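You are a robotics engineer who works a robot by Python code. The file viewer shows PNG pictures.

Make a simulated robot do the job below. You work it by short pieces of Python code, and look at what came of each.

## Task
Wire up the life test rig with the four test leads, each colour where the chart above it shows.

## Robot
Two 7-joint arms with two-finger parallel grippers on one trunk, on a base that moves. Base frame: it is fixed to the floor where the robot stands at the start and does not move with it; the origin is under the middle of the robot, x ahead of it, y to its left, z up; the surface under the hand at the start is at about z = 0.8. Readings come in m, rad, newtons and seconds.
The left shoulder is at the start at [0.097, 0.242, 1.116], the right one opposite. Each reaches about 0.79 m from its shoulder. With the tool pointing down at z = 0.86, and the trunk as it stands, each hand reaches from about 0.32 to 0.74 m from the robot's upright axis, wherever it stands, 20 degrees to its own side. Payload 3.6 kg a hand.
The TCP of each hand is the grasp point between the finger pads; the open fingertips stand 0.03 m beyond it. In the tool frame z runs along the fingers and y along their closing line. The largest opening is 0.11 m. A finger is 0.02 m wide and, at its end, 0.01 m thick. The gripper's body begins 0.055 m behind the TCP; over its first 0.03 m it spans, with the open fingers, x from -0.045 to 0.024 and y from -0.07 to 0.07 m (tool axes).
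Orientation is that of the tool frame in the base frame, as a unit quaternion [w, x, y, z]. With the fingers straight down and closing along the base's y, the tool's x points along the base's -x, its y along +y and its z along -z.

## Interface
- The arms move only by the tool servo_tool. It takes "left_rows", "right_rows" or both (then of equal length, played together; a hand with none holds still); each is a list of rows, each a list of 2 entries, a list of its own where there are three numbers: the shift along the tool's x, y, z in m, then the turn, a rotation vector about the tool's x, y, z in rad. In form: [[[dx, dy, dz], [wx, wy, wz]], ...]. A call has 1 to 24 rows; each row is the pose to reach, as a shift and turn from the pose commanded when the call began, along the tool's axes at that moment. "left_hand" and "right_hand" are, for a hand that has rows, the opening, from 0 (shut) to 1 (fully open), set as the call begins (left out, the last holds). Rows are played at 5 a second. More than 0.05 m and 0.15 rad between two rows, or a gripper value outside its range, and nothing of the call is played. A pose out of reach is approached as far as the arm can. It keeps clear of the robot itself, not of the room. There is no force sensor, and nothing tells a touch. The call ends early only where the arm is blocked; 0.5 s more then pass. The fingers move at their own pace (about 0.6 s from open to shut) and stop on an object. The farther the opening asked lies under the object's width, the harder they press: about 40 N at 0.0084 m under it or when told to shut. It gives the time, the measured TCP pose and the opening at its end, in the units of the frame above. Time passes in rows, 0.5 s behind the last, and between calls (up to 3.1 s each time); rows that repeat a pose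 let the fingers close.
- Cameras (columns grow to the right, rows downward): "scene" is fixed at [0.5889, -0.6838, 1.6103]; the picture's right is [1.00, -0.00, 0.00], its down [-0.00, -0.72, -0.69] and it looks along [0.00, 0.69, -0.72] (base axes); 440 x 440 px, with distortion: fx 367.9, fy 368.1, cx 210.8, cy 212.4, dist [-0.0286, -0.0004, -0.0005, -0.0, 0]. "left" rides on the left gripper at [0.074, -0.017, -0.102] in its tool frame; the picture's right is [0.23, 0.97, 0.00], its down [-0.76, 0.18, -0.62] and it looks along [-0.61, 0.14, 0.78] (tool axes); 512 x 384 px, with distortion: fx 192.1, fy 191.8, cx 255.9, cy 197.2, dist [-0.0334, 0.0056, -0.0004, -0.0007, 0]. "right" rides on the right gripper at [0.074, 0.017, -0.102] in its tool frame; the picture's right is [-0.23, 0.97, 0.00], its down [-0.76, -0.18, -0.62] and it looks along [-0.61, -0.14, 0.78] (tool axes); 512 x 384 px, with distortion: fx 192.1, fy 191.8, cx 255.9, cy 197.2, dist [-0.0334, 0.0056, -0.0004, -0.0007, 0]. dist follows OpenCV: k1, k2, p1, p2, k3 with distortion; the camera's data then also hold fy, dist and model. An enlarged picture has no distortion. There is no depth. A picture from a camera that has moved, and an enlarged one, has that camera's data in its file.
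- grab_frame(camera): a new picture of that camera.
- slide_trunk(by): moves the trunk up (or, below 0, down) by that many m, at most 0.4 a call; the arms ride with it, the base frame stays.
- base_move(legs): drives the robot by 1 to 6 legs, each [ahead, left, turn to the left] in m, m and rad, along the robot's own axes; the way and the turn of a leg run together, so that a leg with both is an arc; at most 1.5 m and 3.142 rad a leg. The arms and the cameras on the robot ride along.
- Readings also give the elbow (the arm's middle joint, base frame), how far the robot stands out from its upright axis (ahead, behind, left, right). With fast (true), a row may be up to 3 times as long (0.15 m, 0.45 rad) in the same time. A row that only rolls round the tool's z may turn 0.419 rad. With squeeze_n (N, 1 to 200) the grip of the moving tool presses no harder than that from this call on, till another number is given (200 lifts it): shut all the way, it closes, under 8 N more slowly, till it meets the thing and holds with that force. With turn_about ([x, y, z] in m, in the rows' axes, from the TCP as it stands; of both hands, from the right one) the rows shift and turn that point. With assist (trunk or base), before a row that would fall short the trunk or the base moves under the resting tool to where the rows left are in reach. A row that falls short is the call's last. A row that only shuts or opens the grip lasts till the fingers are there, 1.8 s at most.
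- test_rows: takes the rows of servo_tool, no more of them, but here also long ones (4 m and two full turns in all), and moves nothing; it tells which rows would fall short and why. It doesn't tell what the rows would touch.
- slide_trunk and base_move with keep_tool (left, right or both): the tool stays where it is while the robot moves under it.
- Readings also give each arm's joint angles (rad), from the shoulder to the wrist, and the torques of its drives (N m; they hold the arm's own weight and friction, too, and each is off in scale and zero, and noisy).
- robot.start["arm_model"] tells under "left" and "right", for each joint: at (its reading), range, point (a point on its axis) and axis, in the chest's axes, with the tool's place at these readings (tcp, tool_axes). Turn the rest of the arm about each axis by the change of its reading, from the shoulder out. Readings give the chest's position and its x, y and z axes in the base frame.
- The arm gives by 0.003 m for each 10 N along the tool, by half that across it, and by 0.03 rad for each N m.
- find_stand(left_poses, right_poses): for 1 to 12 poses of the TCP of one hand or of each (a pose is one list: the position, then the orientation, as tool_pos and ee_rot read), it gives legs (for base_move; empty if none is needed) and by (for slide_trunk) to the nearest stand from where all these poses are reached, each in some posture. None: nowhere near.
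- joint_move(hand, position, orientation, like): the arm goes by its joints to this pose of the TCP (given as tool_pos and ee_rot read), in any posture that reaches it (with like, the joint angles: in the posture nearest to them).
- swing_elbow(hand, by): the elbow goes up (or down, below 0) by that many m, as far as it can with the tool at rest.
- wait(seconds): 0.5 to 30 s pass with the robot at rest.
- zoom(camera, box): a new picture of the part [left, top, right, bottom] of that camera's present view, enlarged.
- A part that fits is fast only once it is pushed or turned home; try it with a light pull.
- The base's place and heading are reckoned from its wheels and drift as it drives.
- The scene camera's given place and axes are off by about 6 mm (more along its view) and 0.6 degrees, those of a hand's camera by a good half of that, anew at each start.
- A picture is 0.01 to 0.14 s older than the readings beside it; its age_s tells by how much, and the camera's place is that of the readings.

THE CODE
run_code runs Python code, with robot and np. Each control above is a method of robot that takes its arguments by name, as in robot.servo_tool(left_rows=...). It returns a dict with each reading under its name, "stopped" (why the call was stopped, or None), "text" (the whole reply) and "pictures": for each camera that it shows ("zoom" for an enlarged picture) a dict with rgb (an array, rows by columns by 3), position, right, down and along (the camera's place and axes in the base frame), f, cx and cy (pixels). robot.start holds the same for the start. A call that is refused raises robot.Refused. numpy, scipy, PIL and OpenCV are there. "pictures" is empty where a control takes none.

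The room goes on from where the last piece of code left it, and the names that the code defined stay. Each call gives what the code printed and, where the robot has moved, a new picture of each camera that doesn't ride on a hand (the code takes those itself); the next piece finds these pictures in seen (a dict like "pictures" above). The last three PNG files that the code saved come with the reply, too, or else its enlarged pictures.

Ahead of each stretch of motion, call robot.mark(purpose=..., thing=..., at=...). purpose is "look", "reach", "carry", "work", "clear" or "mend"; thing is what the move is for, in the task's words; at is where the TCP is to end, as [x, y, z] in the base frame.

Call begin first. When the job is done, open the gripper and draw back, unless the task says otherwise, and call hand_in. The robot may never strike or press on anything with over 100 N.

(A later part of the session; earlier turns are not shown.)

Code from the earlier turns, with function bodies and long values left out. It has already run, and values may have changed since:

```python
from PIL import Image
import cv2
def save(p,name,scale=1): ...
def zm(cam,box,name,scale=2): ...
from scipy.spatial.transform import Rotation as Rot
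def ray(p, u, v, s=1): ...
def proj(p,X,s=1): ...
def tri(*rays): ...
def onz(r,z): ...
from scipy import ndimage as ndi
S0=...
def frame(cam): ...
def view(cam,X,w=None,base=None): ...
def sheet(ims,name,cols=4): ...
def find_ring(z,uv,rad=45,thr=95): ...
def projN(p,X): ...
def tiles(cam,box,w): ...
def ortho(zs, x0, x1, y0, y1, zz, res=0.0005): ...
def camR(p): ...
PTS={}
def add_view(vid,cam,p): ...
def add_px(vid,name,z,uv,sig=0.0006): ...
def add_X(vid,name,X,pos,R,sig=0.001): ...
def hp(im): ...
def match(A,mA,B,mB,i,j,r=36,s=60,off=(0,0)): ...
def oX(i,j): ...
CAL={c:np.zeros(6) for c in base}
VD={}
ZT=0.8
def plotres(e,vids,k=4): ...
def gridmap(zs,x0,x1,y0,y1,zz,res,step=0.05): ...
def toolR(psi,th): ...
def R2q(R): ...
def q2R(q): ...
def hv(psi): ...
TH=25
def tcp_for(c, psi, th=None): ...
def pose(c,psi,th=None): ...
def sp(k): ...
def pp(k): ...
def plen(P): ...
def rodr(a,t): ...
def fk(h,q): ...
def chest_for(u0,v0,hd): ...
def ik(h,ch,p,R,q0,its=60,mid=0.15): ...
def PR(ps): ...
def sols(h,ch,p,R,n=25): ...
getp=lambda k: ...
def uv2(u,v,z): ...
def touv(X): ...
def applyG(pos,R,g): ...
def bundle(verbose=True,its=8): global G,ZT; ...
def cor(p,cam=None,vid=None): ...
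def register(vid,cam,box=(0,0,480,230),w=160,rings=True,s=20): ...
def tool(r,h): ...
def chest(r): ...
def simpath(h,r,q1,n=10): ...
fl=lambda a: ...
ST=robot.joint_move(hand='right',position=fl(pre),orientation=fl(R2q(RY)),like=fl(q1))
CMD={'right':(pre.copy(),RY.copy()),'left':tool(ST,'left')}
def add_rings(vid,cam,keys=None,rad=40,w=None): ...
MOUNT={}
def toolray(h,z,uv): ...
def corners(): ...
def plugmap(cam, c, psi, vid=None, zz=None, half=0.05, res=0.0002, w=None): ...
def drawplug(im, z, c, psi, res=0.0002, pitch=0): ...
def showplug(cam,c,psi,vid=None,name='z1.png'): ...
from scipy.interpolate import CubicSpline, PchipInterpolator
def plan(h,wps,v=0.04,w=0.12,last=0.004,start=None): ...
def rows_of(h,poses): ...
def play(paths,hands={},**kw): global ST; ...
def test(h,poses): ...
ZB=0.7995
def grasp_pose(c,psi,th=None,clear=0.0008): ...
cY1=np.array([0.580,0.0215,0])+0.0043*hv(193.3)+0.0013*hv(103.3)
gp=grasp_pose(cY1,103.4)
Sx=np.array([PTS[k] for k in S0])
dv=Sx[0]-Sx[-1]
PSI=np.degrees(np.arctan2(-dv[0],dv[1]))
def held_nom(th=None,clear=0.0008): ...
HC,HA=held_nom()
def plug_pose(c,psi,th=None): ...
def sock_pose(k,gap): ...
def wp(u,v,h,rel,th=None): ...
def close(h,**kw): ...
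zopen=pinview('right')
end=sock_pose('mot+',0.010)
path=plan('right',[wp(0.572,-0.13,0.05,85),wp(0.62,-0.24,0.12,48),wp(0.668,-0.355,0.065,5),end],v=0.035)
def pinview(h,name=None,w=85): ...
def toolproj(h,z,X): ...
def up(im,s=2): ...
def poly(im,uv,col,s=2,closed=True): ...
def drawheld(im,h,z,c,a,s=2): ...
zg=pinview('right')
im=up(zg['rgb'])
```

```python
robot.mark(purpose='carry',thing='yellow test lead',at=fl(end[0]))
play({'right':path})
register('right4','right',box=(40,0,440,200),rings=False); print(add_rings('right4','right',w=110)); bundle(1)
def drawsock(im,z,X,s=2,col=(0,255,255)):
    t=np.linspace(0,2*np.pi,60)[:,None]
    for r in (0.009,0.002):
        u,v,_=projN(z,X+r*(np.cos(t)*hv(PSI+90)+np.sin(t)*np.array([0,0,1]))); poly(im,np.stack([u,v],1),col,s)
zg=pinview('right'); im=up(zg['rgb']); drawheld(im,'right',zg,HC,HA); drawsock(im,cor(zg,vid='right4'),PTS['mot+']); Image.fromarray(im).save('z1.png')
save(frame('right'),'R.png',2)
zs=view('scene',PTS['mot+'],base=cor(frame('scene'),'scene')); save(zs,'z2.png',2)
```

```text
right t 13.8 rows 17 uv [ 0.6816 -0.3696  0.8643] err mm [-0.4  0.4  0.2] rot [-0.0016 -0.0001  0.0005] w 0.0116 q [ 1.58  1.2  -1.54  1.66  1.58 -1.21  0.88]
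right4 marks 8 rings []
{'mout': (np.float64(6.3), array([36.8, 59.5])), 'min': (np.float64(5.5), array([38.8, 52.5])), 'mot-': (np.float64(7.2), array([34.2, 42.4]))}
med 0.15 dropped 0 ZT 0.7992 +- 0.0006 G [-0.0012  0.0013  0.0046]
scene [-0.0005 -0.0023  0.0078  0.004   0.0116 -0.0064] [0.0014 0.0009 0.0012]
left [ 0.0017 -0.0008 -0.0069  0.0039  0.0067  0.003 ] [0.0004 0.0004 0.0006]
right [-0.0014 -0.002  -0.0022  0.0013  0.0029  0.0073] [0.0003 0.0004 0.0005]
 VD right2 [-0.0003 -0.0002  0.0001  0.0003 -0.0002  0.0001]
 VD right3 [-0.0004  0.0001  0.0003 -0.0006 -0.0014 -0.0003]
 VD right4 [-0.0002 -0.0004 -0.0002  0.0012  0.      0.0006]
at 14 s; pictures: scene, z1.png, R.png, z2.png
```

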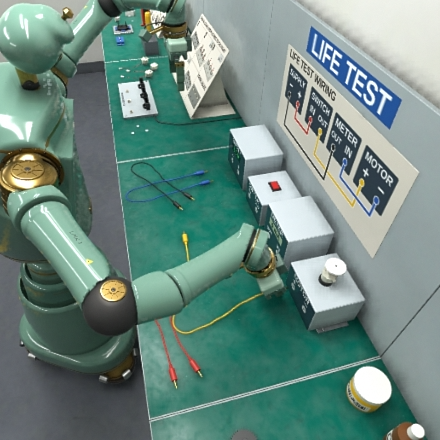

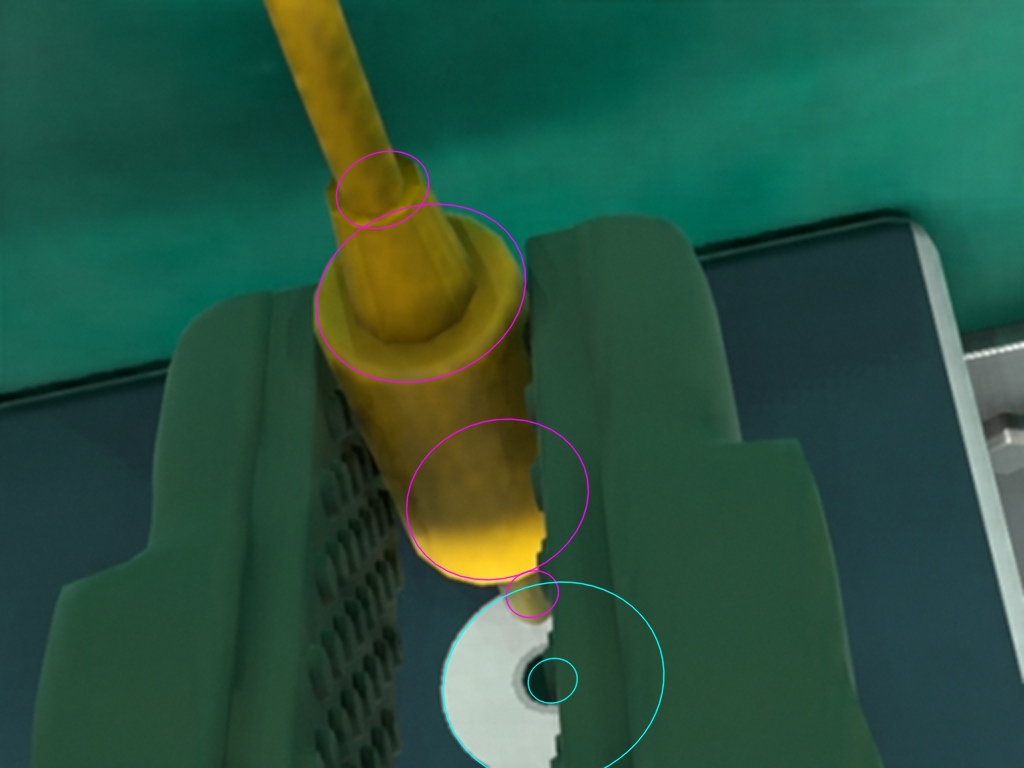

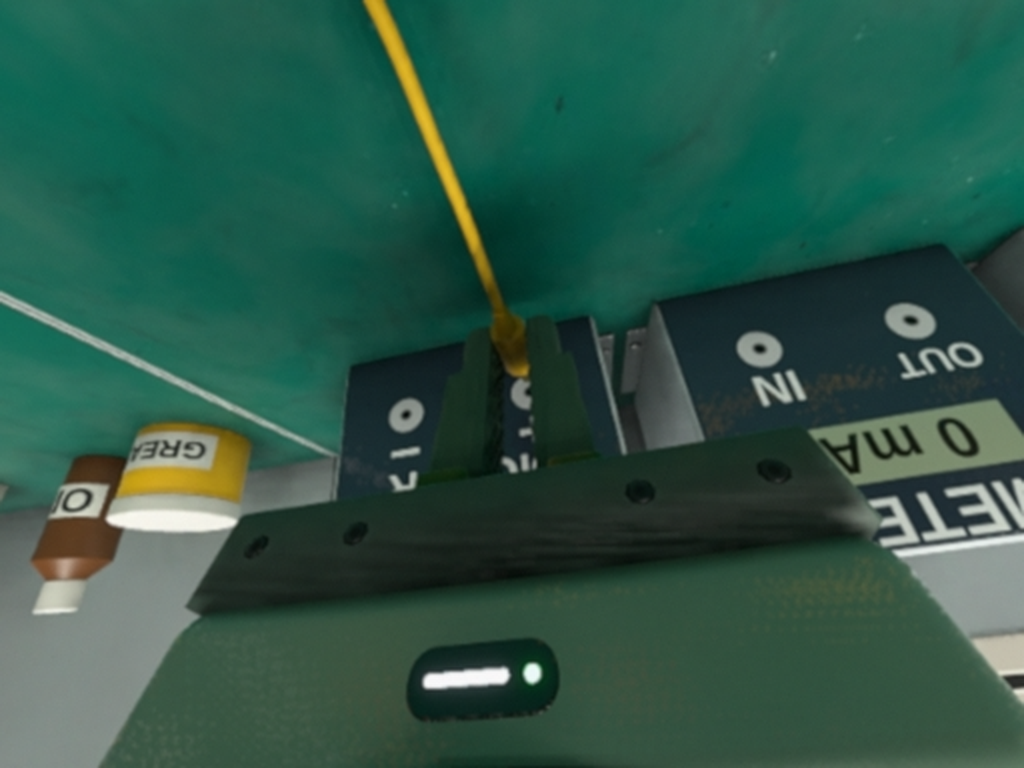

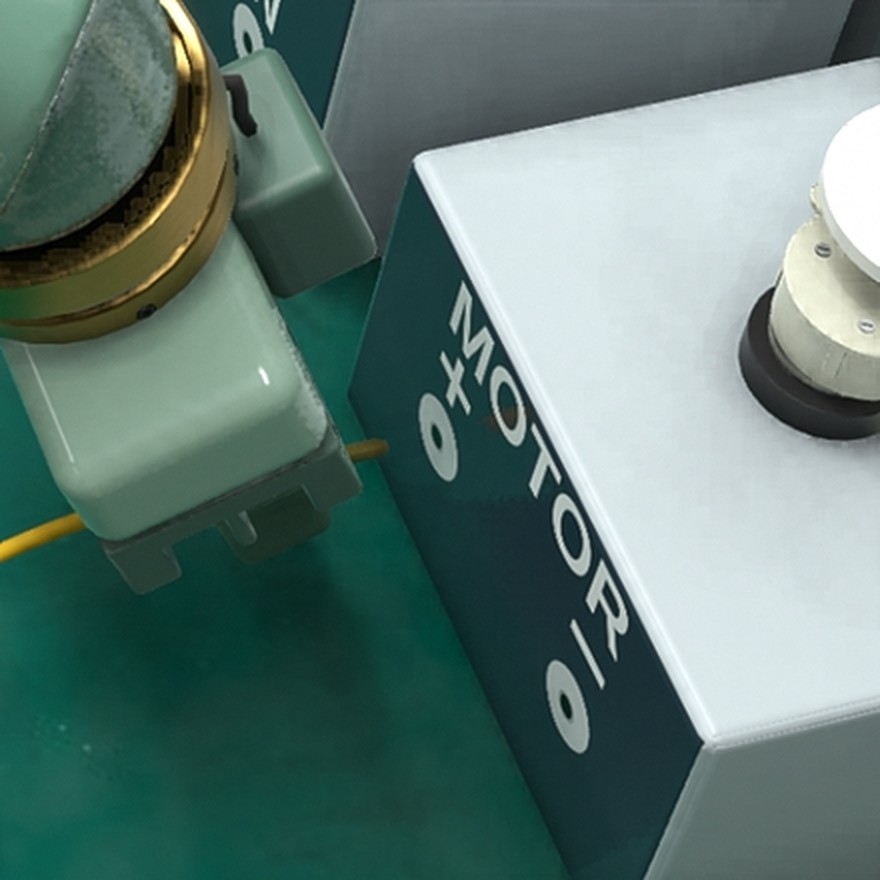

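```python
zh=cor(zg,vid='right4'); zsc=cor(zs)
tip,res=tri(ray(zh,532,601,2),ray(zsc,380,447,2)); so,res2=tri(ray(zh,550,682,2),ray(zsc,438,437,2))
print('tip',touv(tip),res,'sock',touv(so),res2,'model',touv(PTS['mot+']),'sock-tip mm',touv(so-tip)*1000)
def benchmap(name='o.png',cam='scene',box=[115,140,330,420],w=100,vid=None,u0=0.33,u1=0.78,v0=-0.58,v1=0.30,res=0.0007):
    zs=[cor(z,vid=vid) for z in tiles(cam,box,w)]
    us=np.arange(u1,u0,-res); vs=np.arange(v1,v0,-res)
    X=us[:,None,None]*hv(PSI)+vs[None,:,None]*hv(PSI+90)+np.array([0,0,ZB+0.0065])
    out=np.zeros(X.shape,np.uint8); sc=np.zeros(X.shape[:2])
    for z in zs:
        u,v,d=projN(z,X); H,W=z['rgb'].shape[:2]; s=np.minimum(np.minimum(u,W-1-u),np.minimum(v,H-1-v))*(d>0)
        im=cv2.remap(z['rgb'],u.astype(np.float32),v.astype(np.float32),cv2.INTER_LINEAR); m=s>sc; out[m]=im[m]; sc[m]=s[m]
    for u in np.arange(np.ceil(u0/0.05)*0.05,u1,0.05):
        i=int(round((u1-u)/res)); cv2.putText(out,f'{u:.2f}',(4,i+4),0,0.4,(255,255,255),1)
        for v in np.arange(np.ceil(v0/0.05)*0.05,v1,0.05):
            j=int(round((v1-v)/res)); cv2.circle(out,(j,i),1,(255,255,255),-1); cv2.putText(out,f'{v:.2f}',(j-14,12),0,0.4,(255,255,255),1)
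    Image.fromarray(out).save(name)
benchmap()
```

```text
tip [ 0.7214 -0.3693  0.8387] [0. 0.] sock [ 0.7338 -0.3701  0.8393] [0.0001 0.0001] model [ 0.734  -0.3699  0.8392] sock-tip mm [12.4662 -0.855   0.6194]
at 14 s; pictures: o.png
```

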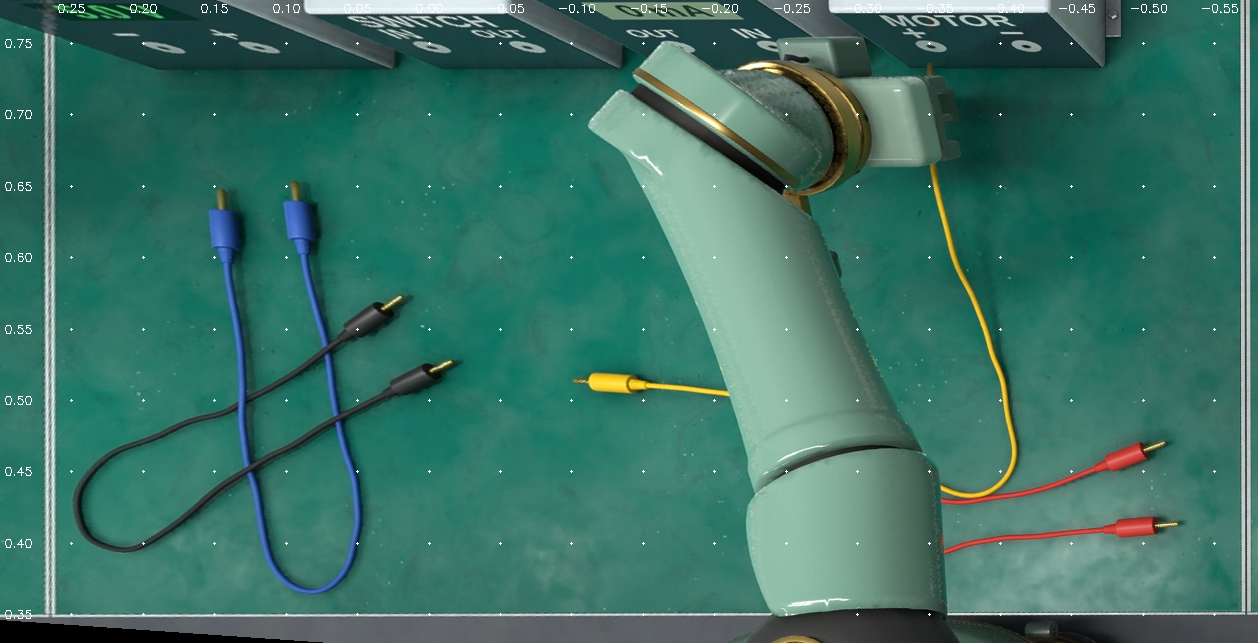

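```python
def shift(h,du,dv=0,dz=0,fr=None):
    p,R=fr or CMD[h]; return (p+du*hv(PSI)+dv*hv(PSI+90)+np.array([0,0,dz]),R)
def look(h,k,vid=None):
    global zg,zs
    zg=pinview(h); im=up(zg['rgb']); drawsock(im,cor(zg,vid=vid),PTS[k]); Image.fromarray(im).save('z1.png')
    zs=view('scene',PTS[k],base=cor(frame('scene'),'scene')); u,v=np.round(proj(cor(zs),PTS[k])).astype(int)
    Image.fromarray(up(zs['rgb'][v-70:v+70,u-130:u+70],4)).save('z2.png'); print('scene crop origin',u-130,v-70)
    print('torques',ST[h+'_joint torques'])
print(ST['right_joint torques'])
home=shift('right',0.0265,-0.00085,0.0006)
robot.mark(purpose='work',thing='yellow test lead',at=fl(home[0]))
play({'right':[shift('right',d,-0.00085,0.0006) for d in (0.004,0.008,0.011,0.0135)]})
look('right','mot+')
```

```text
[16.45, 3.58, 9.29, 1.2, -0.35, 0.29, 0.08]
right t 14.9 rows 4 uv [ 0.6952 -0.3705  0.8649] err mm [-0.4  0.3  0.2] rot [-0.0021 -0.0001  0.0025] w 0.0116 q [ 1.58  1.16 -1.53  1.6   1.6  -1.21  0.85]
scene crop origin 89 147
torques [18.1, 2.85, 9.5, 0.55, -0.35, 0.24, 0.11]
at 15 s; pictures: scene, z1.png, z2.png
```

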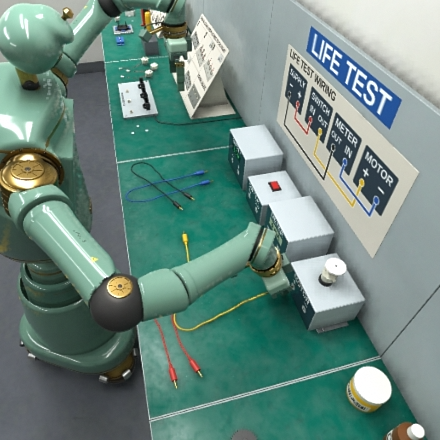

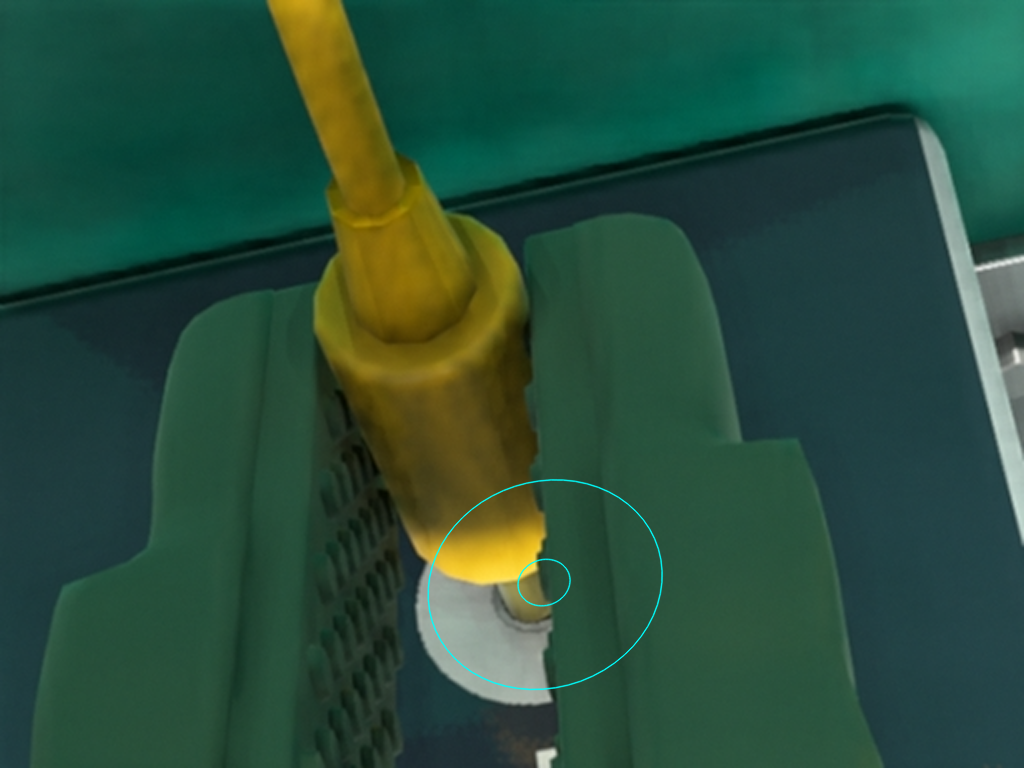

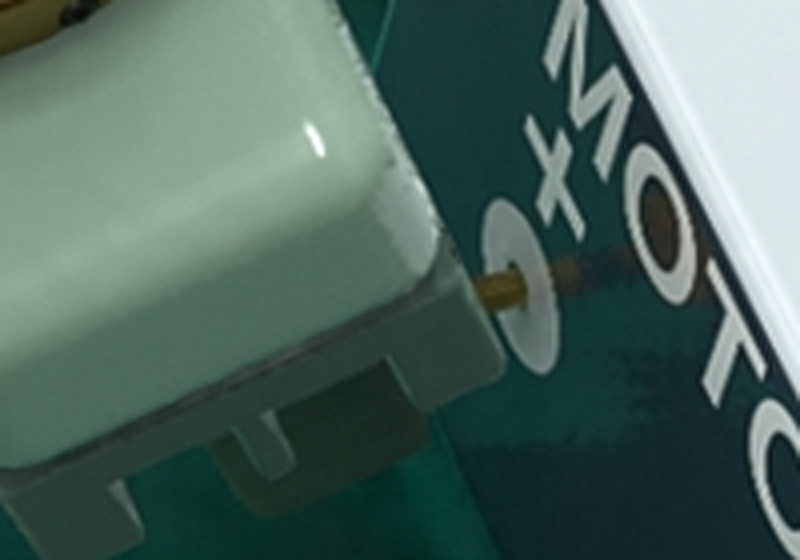

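```python
play({'right':[shift('right',d) for d in (0.004,0.008,0.0115,0.014,0.0155)]})
look('right','mot+')
```

```text
right t 16.3 rows 5 uv [ 0.7084 -0.3698  0.8636] err mm [-2.7  1.1 -1.1] rot [-0.0013  0.0097  0.0047] w 0.0116 q [ 1.58  1.11 -1.52  1.52  1.63 -1.22  0.82]
scene crop origin 89 147
torques [21.58, 1.56, 11.76, -0.33, -1.26, 1.62, 0.11]
at 16 s; pictures: scene, z1.png, z2.png
```

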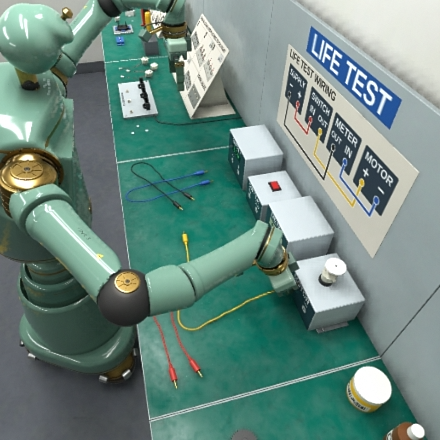

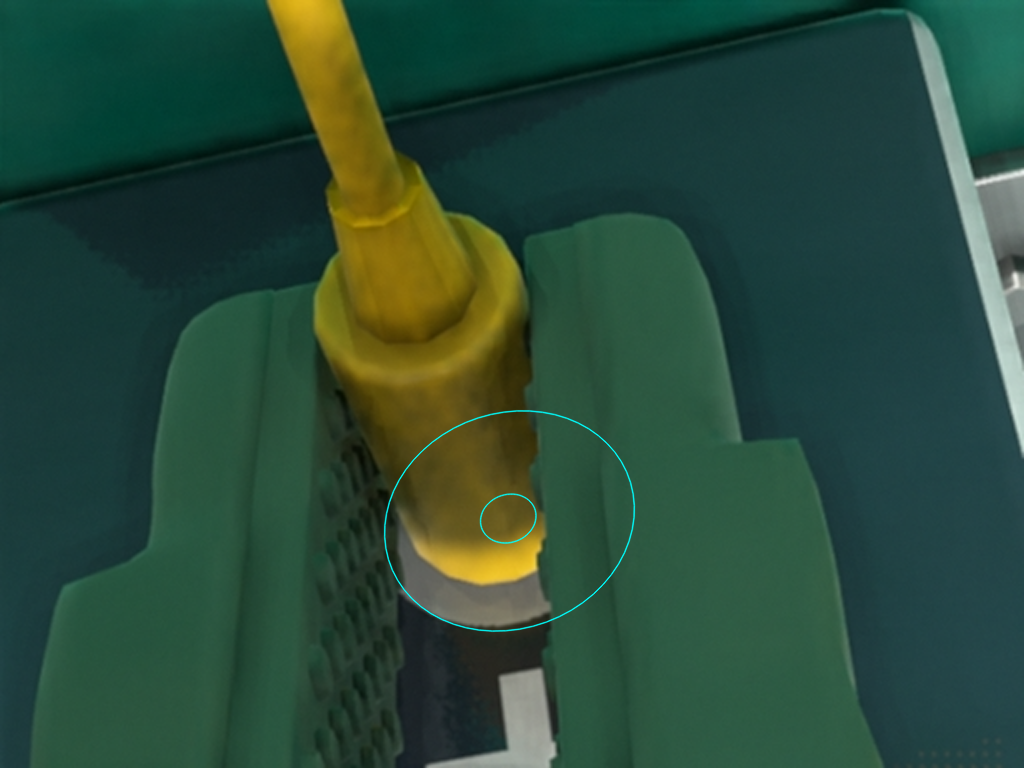

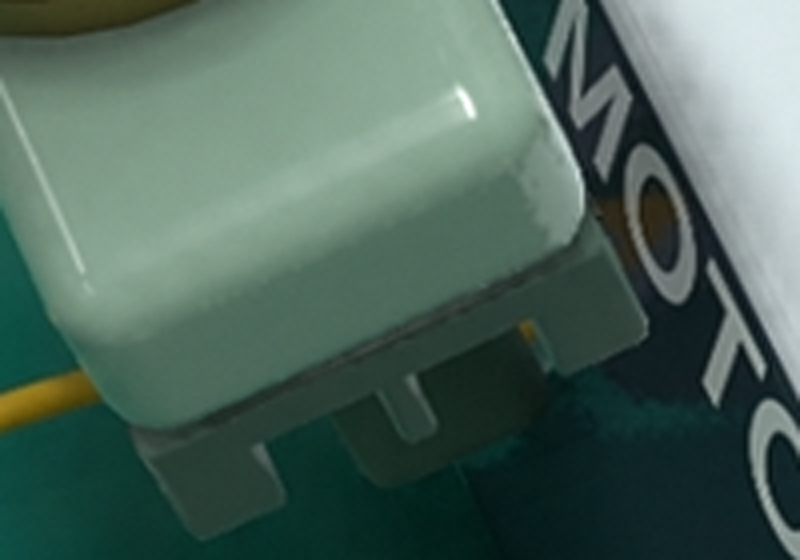

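```python
def wrench(h,tau0):
    c=chest(ST); t,R,P,A=fk(h,np.array(ST[h+'_joint angles'])); X=t+R@HC
    J=np.cross(A,X-P); w=np.array([0.15,0.15,0.3,0.3,1,1,1]); d=np.array(ST[h+'_joint torques'])-np.array(tau0)
    F=np.linalg.lstsq(J*w[:,None],d*w,rcond=None)[0]; return touv(c[1]@F)
def faceshift(z0,z1,pts=((760,200),(150,400),(900,560))):
    out=[]
    g0=z0['rgb'].astype(np.float32).mean(2); g1=z1['rgb'].astype(np.float32).mean(2)
    for (x0,y0,x1,y1) in pts:
        c=cv2.matchTemplate(g1,g0[y0:y1,x0:x1],cv2.TM_CCOEFF_NORMED); a,b=np.unravel_index(c.argmax(),c.shape); out.append((int(b-x0),int(a-y0),round(float(c.max()),2)))
    return out
tau0=[18.1,2.85,9.5,0.55,-0.35,0.24,0.11]
print('F',wrench('right',tau0)); zprev=zg
play({'right':[shift('right',d) for d in (0.0012,0.002)]})
look('right','mot+'); print('F',wrench('right',tau0))
print(faceshift(zprev,zg,[(480,60,511,160),(245,325,272,380),(165,100,250,200)]))
```

```text
F [11.5542 -0.0318 -0.3282]
right t 16.9 rows 2 uv [ 0.7083 -0.3711  0.8646] err mm [-4.8 -0.2 -0.1] rot [0.0005 0.0118 0.0069] w 0.0116 q [ 1.58  1.11 -1.52  1.51  1.63 -1.22  0.81]
scene crop origin 89 147
torques [23.76, 2.53, 12.72, -1.7, -2.21, 1.7, 0.04]
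F [15.6011 -3.3545  0.8451]
[(0, -3, 1.0), (-1, -3, 1.0), (0, 0, 0.98)]
at 17 s; pictures: scene, z1.png, z2.png
```

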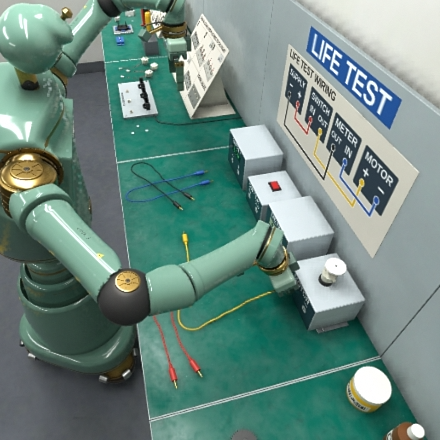

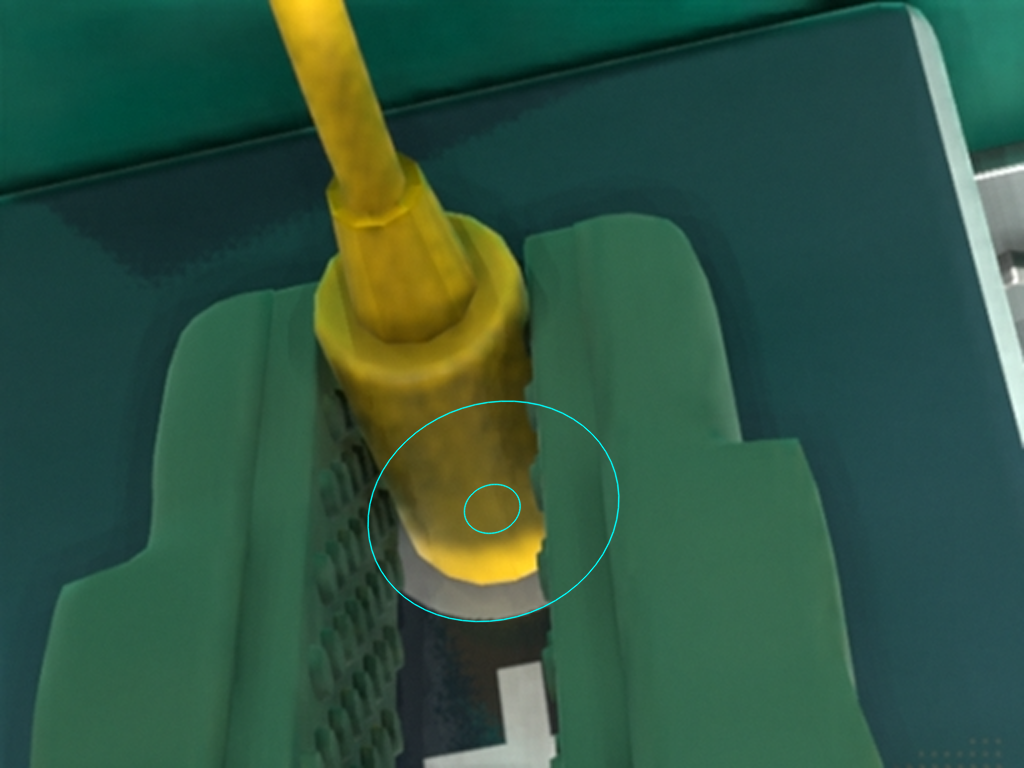

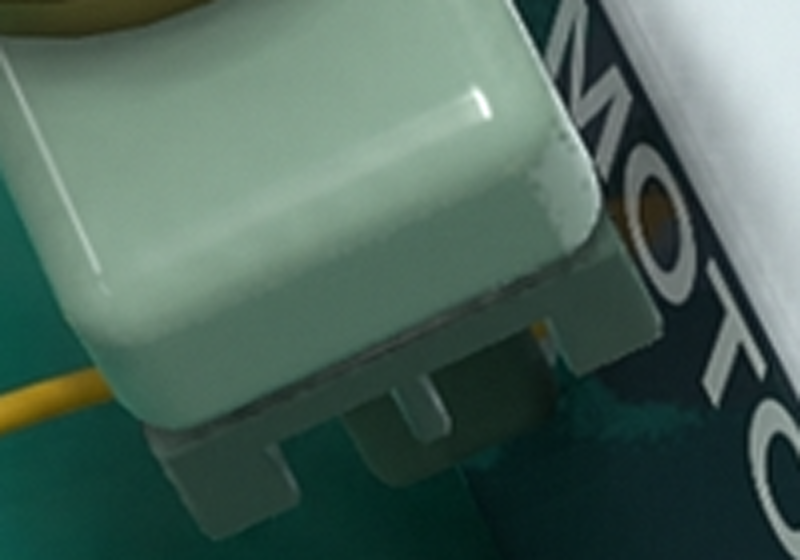

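```python
def ringedge(z,h='right'):
    # row of the ring's outer edge below the plug (sub-pixel), and of the plug's front edge
    cols=slice(238,248) if h=='right' else slice(262,272)
    g=z['rgb'][270:350,cols].astype(float).mean(1); b=g[:,2]; d=np.diff(ndi.gaussian_filter1d(g.mean(1),0.8))
    return [(int(i)+270.5,int(d[i])) for i in range(1,len(d)-1) if abs(d[i])>4 and abs(d[i])>=abs(d[i-1]) and abs(d[i])>abs(d[i+1])]
print(ringedge(zprev),ringedge(zg)); zprev=zg
play({'right':[shift('right',d) for d in (0.001,0.0015)]})
look('right','mot+'); print('F',wrench('right',tau0)); print(ringedge(zg))
print(faceshift(zprev,zg,[(480,60,511,160),(245,325,272,380),(165,100,250,200)]))
```

```text
[(272.5, 5), (275.5, 5), (291.5, -22), (312.5, -27)] [(273.5, 7), (291.5, -24), (309.5, -31)]
right t 17.4 rows 2 uv [ 0.7083 -0.3712  0.8646] err mm [-6.2 -0.3 -0.1] rot [0.0023 0.0136 0.0093] w 0.0116 q [ 1.58  1.11 -1.52  1.51  1.64 -1.23  0.8 ]
scene crop origin 89 147
torques [24.97, 2.66, 13.26, -1.76, -2.63, 1.95, 0.1]
F [18.2876 -4.1003  1.3023]
[(272.5, 6), (291.5, -22), (309.5, -27)]
[(0, 0, 1.0), (0, 0, 1.0), (0, 0, 0.98)]
at 17 s; pictures: scene, z1.png, z2.png
```

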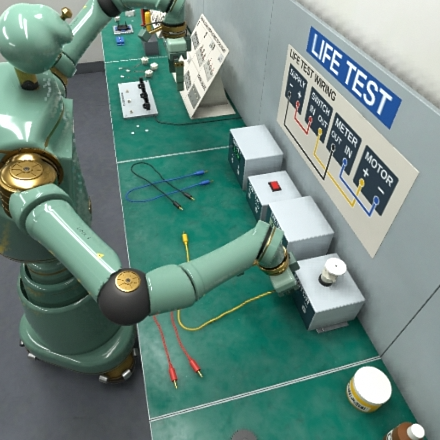

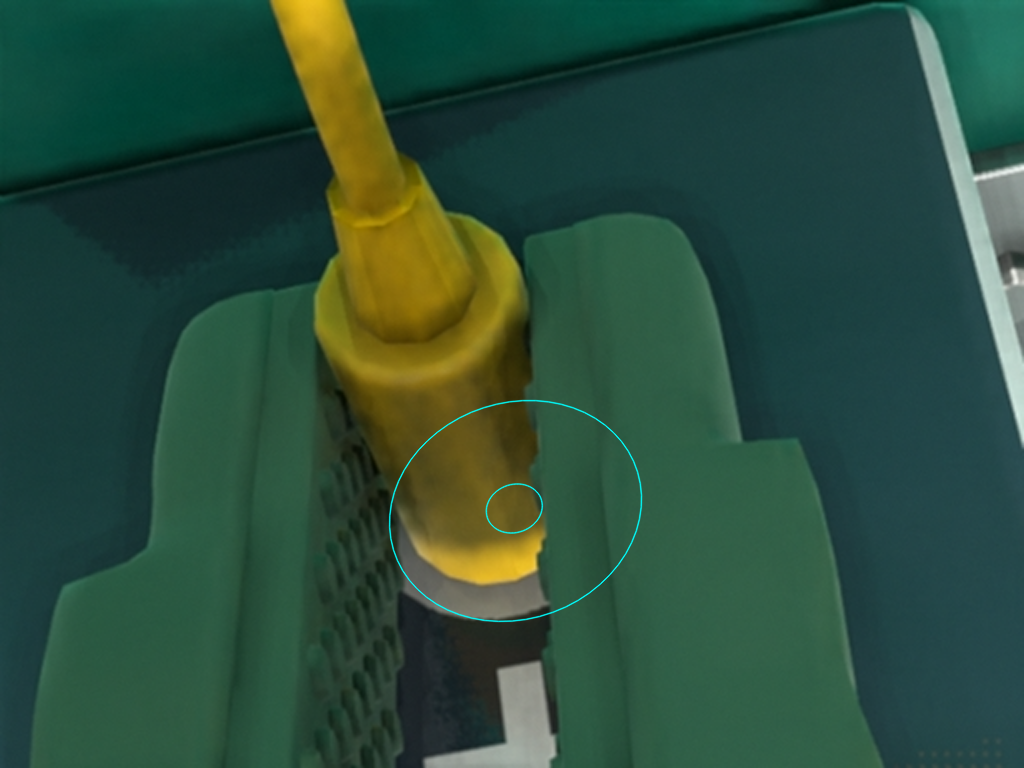

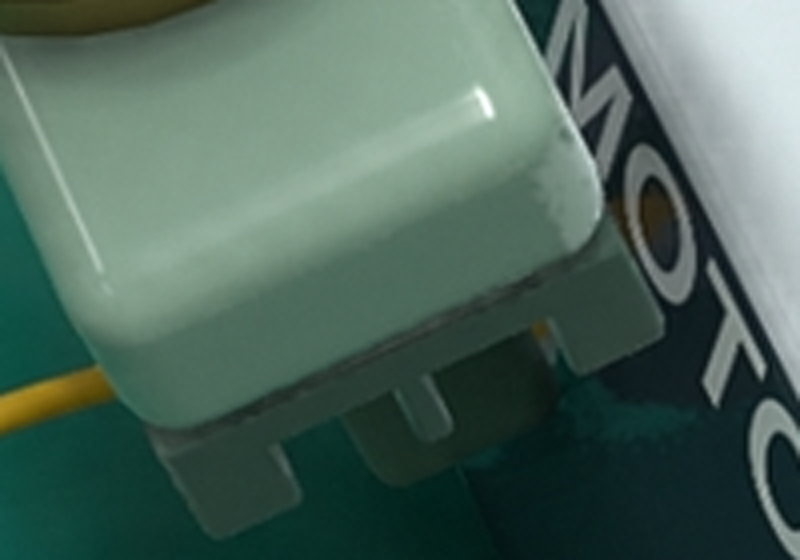

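```python
zprev=zg
play({'right':[shift('right',d) for d in (-0.004,-0.0068)]})
look('right','mot+'); print('F',wrench('right',tau0)); print(ringedge(zg))
print(faceshift(zprev,zg,[(480,60,511,160),(245,325,272,380),(165,100,250,200)]))
```

```text
right t 18.3 rows 2 uv [ 0.7081 -0.3709  0.8642] err mm [ 0.3 -0.  -0.5] rot [-0.0016  0.0038  0.0026] w 0.0116 q [ 1.58  1.12 -1.52  1.53  1.61 -1.22  0.82]
scene crop origin 89 147
torques [18.65, 1.89, 9.83, 0.38, -0.09, 0.62, 0.02]
F [ 1.4201  1.461  -0.2911]
[(271.5, 5), (276.5, 5), (291.5, -23), (310.5, -27)]
[(-1, -3, 0.98), (-1, 1, 0.99), (0, 0, 0.99)]
at 18 s; pictures: scene, z1.png, z2.png
```

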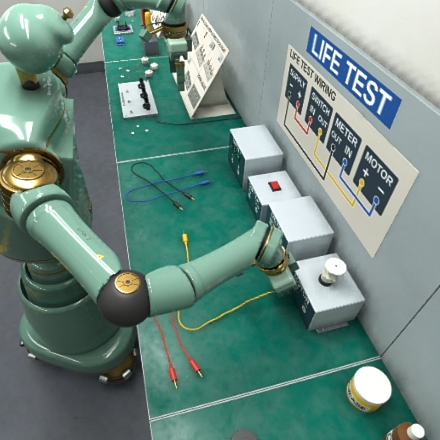

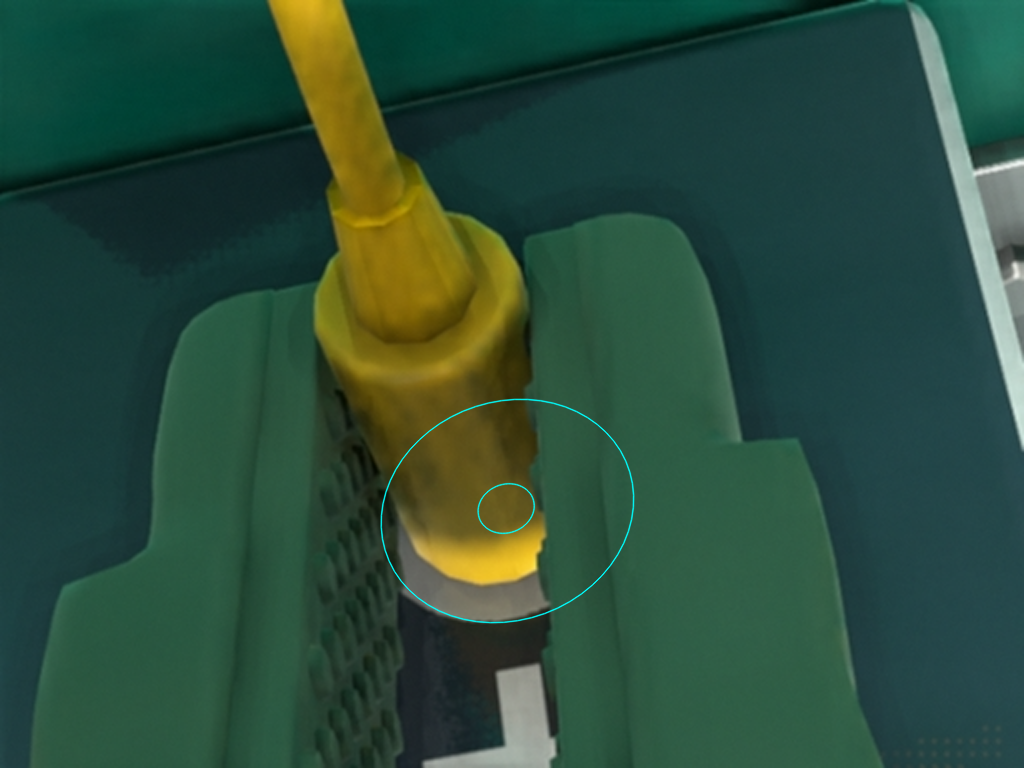

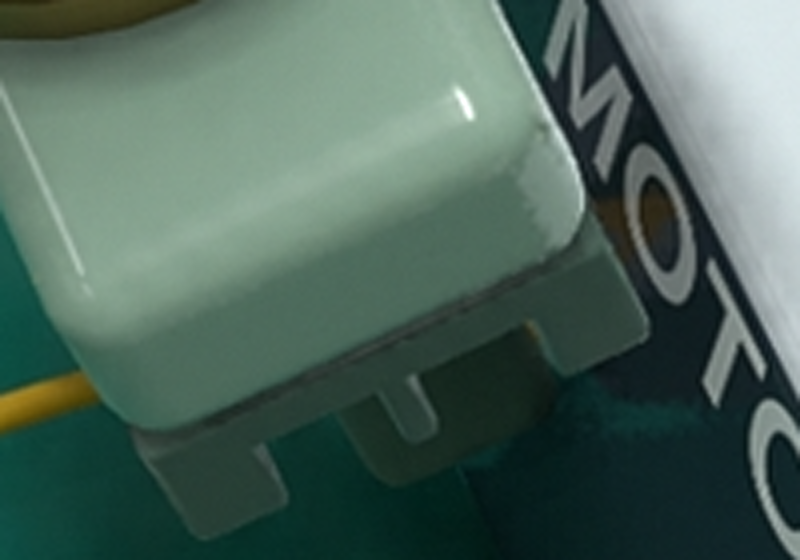

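```python
zprev=zg
play({'right':[shift('right',-0.0013)]})
look('right','mot+'); print('F',wrench('right',tau0)); print(ringedge(zg))
print(faceshift(zprev,zg,[(480,60,511,160),(245,325,272,380),(165,100,250,200)]))
```

```text
right t 18.8 rows 1 uv [ 0.708  -0.3709  0.8641] err mm [ 1.5 -0.  -0.6] rot [-0.0024 -0.0025  0.0027] w 0.0116 q [ 1.58  1.12 -1.52  1.54  1.61 -1.21  0.83]
scene crop origin 89 147
torques [17.07, 4.47, 8.84, 1.88, 0.16, 0.16, 0.05]
F [-3.8529  1.5512  0.6918]
[(271.5, 5), (275.5, 4), (291.5, -22), (310.5, -26)]
[(0, 0, 0.99), (0, 0, 1.0), (0, 0, 0.99)]
at 19 s; pictures: scene, z1.png, z2.png
```

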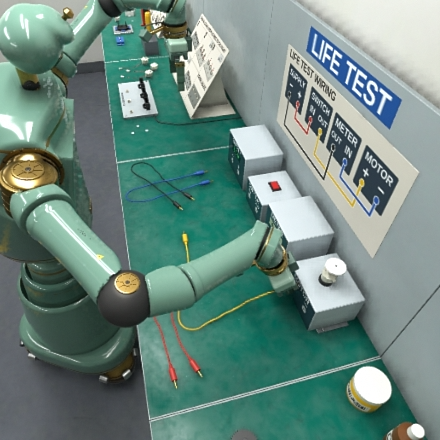

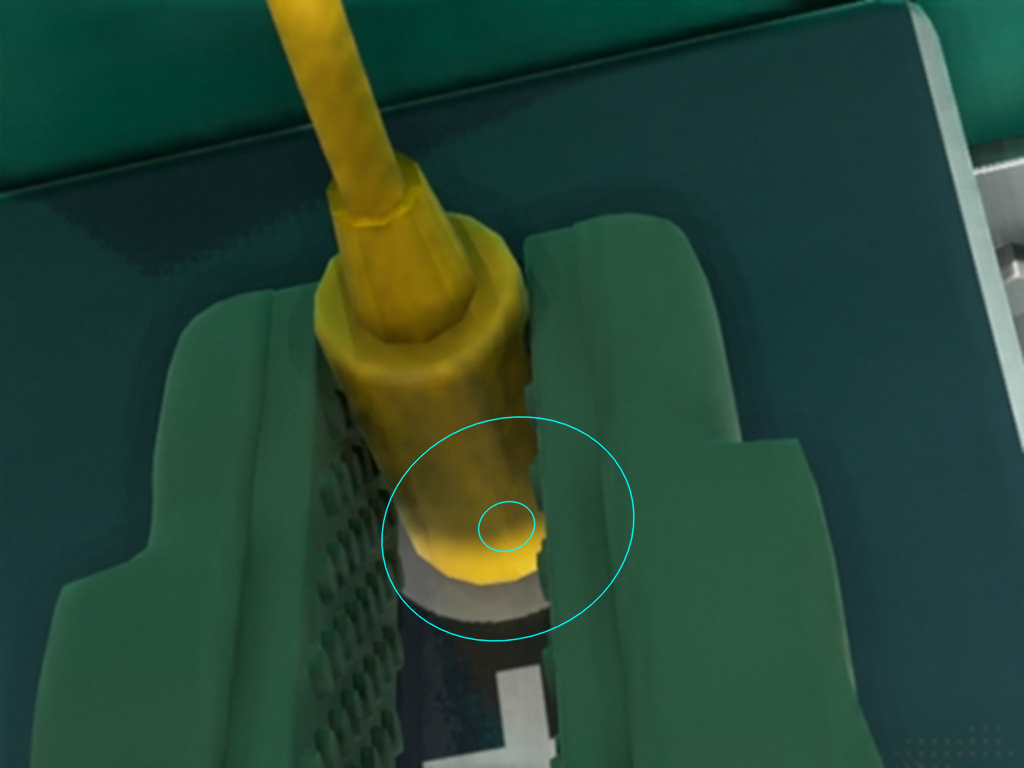

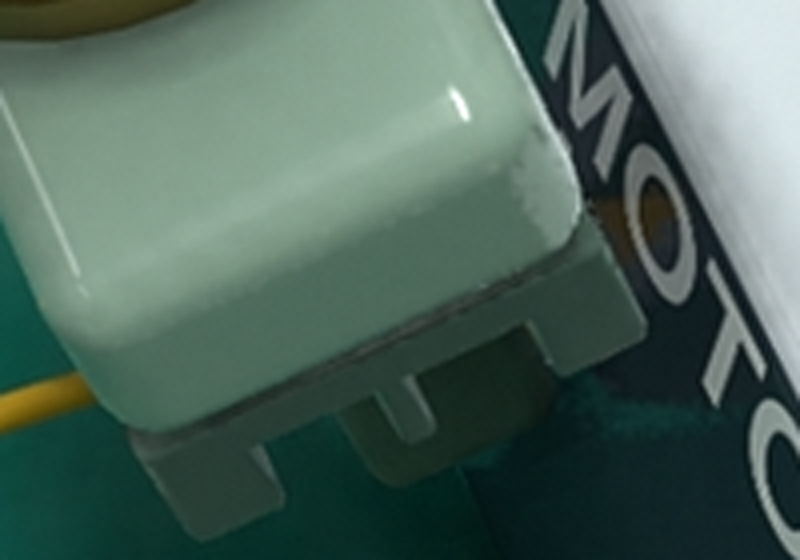

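```python
o=showplug('scene',uv2(0.512,-0.128,0),PSI+87)
```

```text
at 19 s; pictures: z1.png
```

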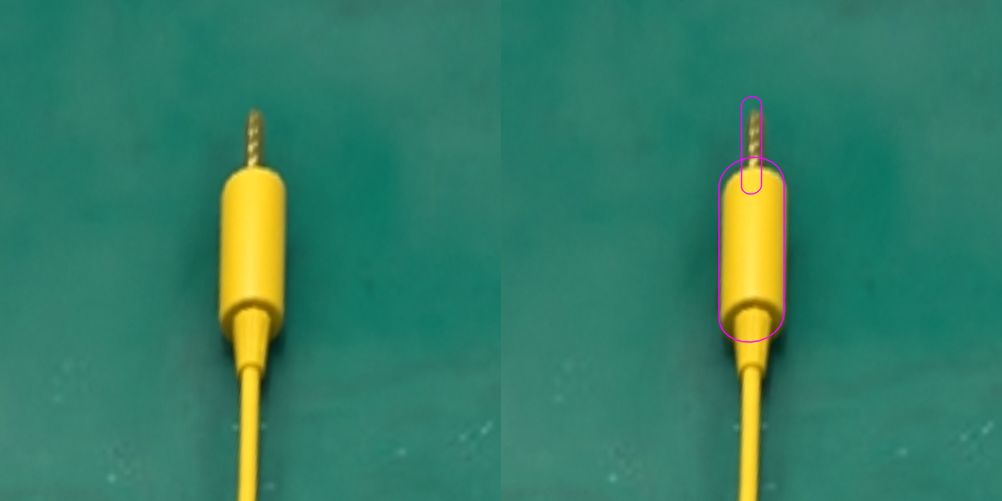

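```python
def adj(c,psi,fw,lf): return np.array(c)+fw*hv(psi)+lf*hv(psi+90)
def above(gp,hh,back=0.0): return (gp[0]+np.array([0,0,hh])-back*gp[1][:,2],gp[1])
def backoff(h,d=0.035):
    p,R=CMD[h]; return (p-d*R[:,2]+np.array([0,0,0.005]),R)
def release(h,thing):
    robot.mark(purpose='clear',thing=thing,at=fl(backoff(h)[0])); play({h:[CMD[h]]},{h:0.28})
def atgrasp(h,c,psi,vid=None):
    o=showplug(h,c,psi,vid,name=None); z=pinview(h); im=z['rgb'].copy(); drawheld(im,h,z,HC,HA,1); sheet([o[:,501:],im],'z1.png',2)
psi=PSI+86.2; cY2=adj(uv2(0.512,-0.128,0),psi,-0.001,-0.0004); gp=grasp_pose(cY2,psi)
path=plan('right',[backoff('right'),wp(0.60,-0.25,0.11,45),above(gp,0.045),gp]); test('right',path)
release('right','yellow test lead')
robot.mark(purpose='reach',thing='yellow test lead',at=fl(gp[0]))
play({'right':path})
atgrasp('right',cY2,psi)
zs=view('scene',PTS['mot+'],base=cor(frame('scene'),'scene')); save(zs,'z2.png',2)
```

```text
every row is in reach
right t 19.4 rows 1 uv [ 0.706  -0.3697  0.8643] err mm [-0.4  1.2 -0.4] rot [-0.0024 -0.0025  0.0027] w 0.0304 q [ 1.58  1.12 -1.52  1.54  1.61 -1.21  0.83]
right t 23.3 rows 18 uv [ 0.5132 -0.1402  0.8317] err mm [1.6 0.7 0.6] rot [-0.0021  0.0028 -0.0022] w 0.0304 q [ 1.41  1.11 -1.53  2.18  1.79 -1.21 -0.15]
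at 23 s; pictures: scene, z1.png, z2.png
```

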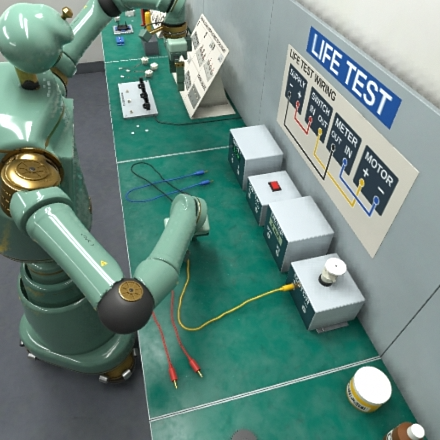

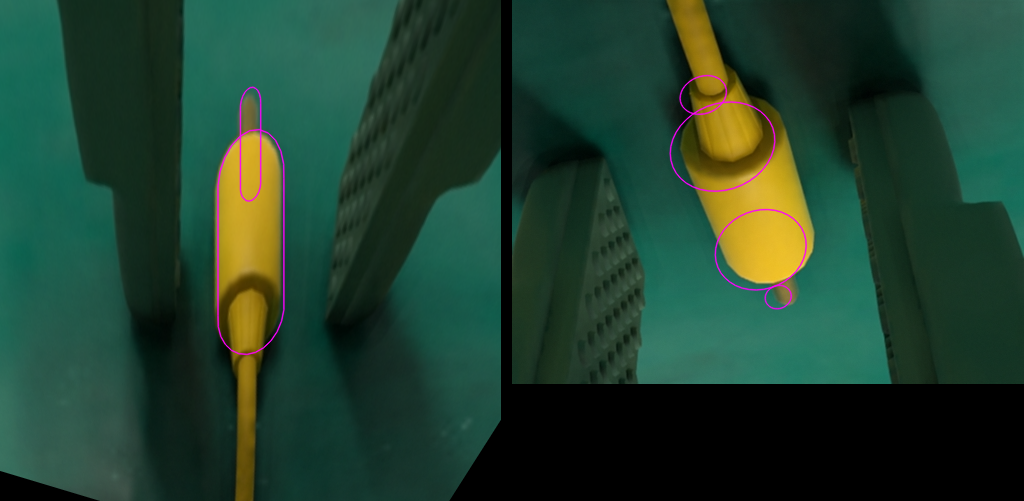

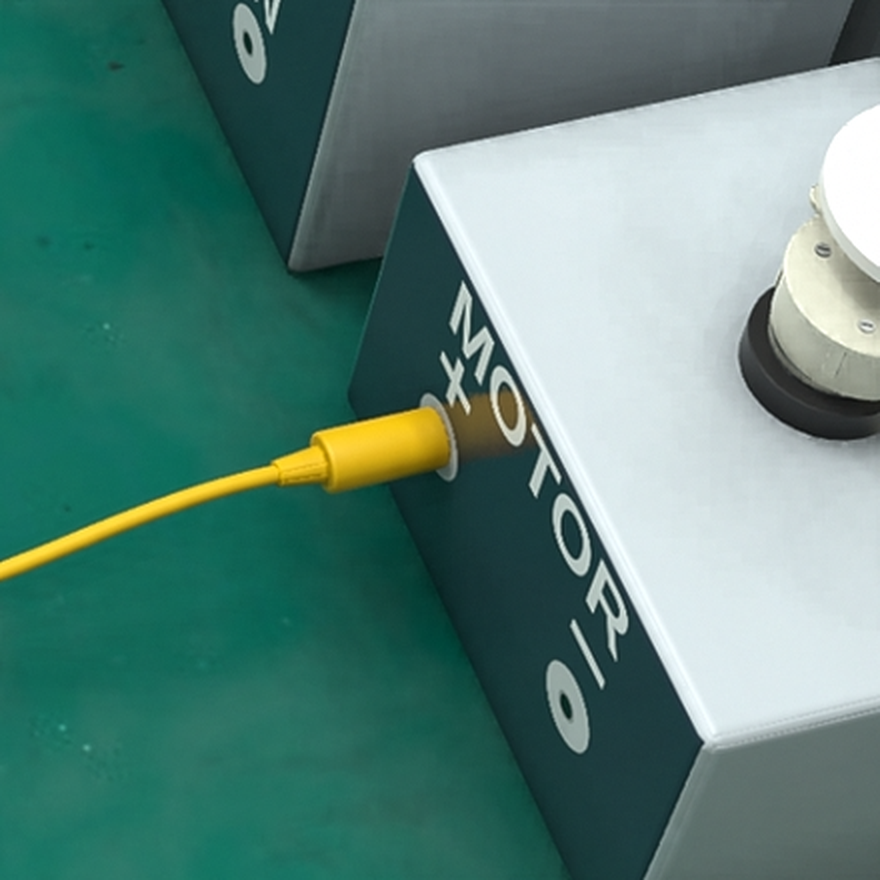

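```python
def prelook(h,k,vid):
    global zg,zs,zs_o
    register(vid,h,box=(40,0,440,200),rings=False); print(add_rings(vid,h,[x for x in S0 if x!=k and x not in USED],w=110)); bundle(0); print('VD',VD[vid],'ZT',ZT)
    zg=pinview(h); im=up(zg['rgb']); drawheld(im,h,zg,HC,HA); drawsock(im,cor(zg,vid=vid),PTS[k]); Image.fromarray(im).save('z1.png')
    zs=view('scene',PTS[k],base=cor(frame('scene'),'scene')); u,v=np.round(proj(cor(zs),PTS[k])).astype(int); zs_o=(u-90,v-50)
    Image.fromarray(up(zs['rgb'][v-50:v+50,u-90:u+40],8)).save('z2.png'); print('torques',ST[h+'_joint torques'])
USED={'mot+'}
close('right')
end=sock_pose('swout',0.008)
path=plan('right',[wp(0.522,-0.127,0.04,80),wp(0.595,-0.108,0.075,38),wp(0.665,-0.099,0.048,3),end],v=0.035); test('right',path)
robot.mark(purpose='carry',thing='yellow test lead',at=fl(end[0]))
play({'right':path}); prelook('right','swout','right5')
```

```text
right t 23.9 rows 1 uv [ 0.5114 -0.1406  0.8317] err mm [-0.1  0.4  0.6] rot [-0.0013  0.0009 -0.0013] w 0.0115 q [ 1.41  1.11 -1.53  2.18  1.79 -1.21 -0.15]
every row is in reach
right t 27.6 rows 16 uv [ 0.6854 -0.0982  0.8644] err mm [1.  0.8 0.1] rot [0.0005 0.0016 0.001 ] w 0.0114 q [ 1.62  0.62 -1.61  1.76  1.46 -1.56  1.69]
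right5 marks 15 rings []
{'sup+': (np.float64(9.0), array([37.2, 62.6])), 'swin': (np.float64(3.1), array([40.2, 49.1])), 'mout': (np.float64(4.4), array([31.9, 43.3])), 'min': (np.float64(6.6), array([27. , 42.5]))}
VD [ 0.0001  0.0001  0.0009  0.0003  0.0002 -0.    ] ZT 0.7992422755447699
torques [21.47, 1.42, 9.08, 1.22, -0.67, -0.04, 0.09]
at 28 s; pictures: scene, z1.png, z2.png
```

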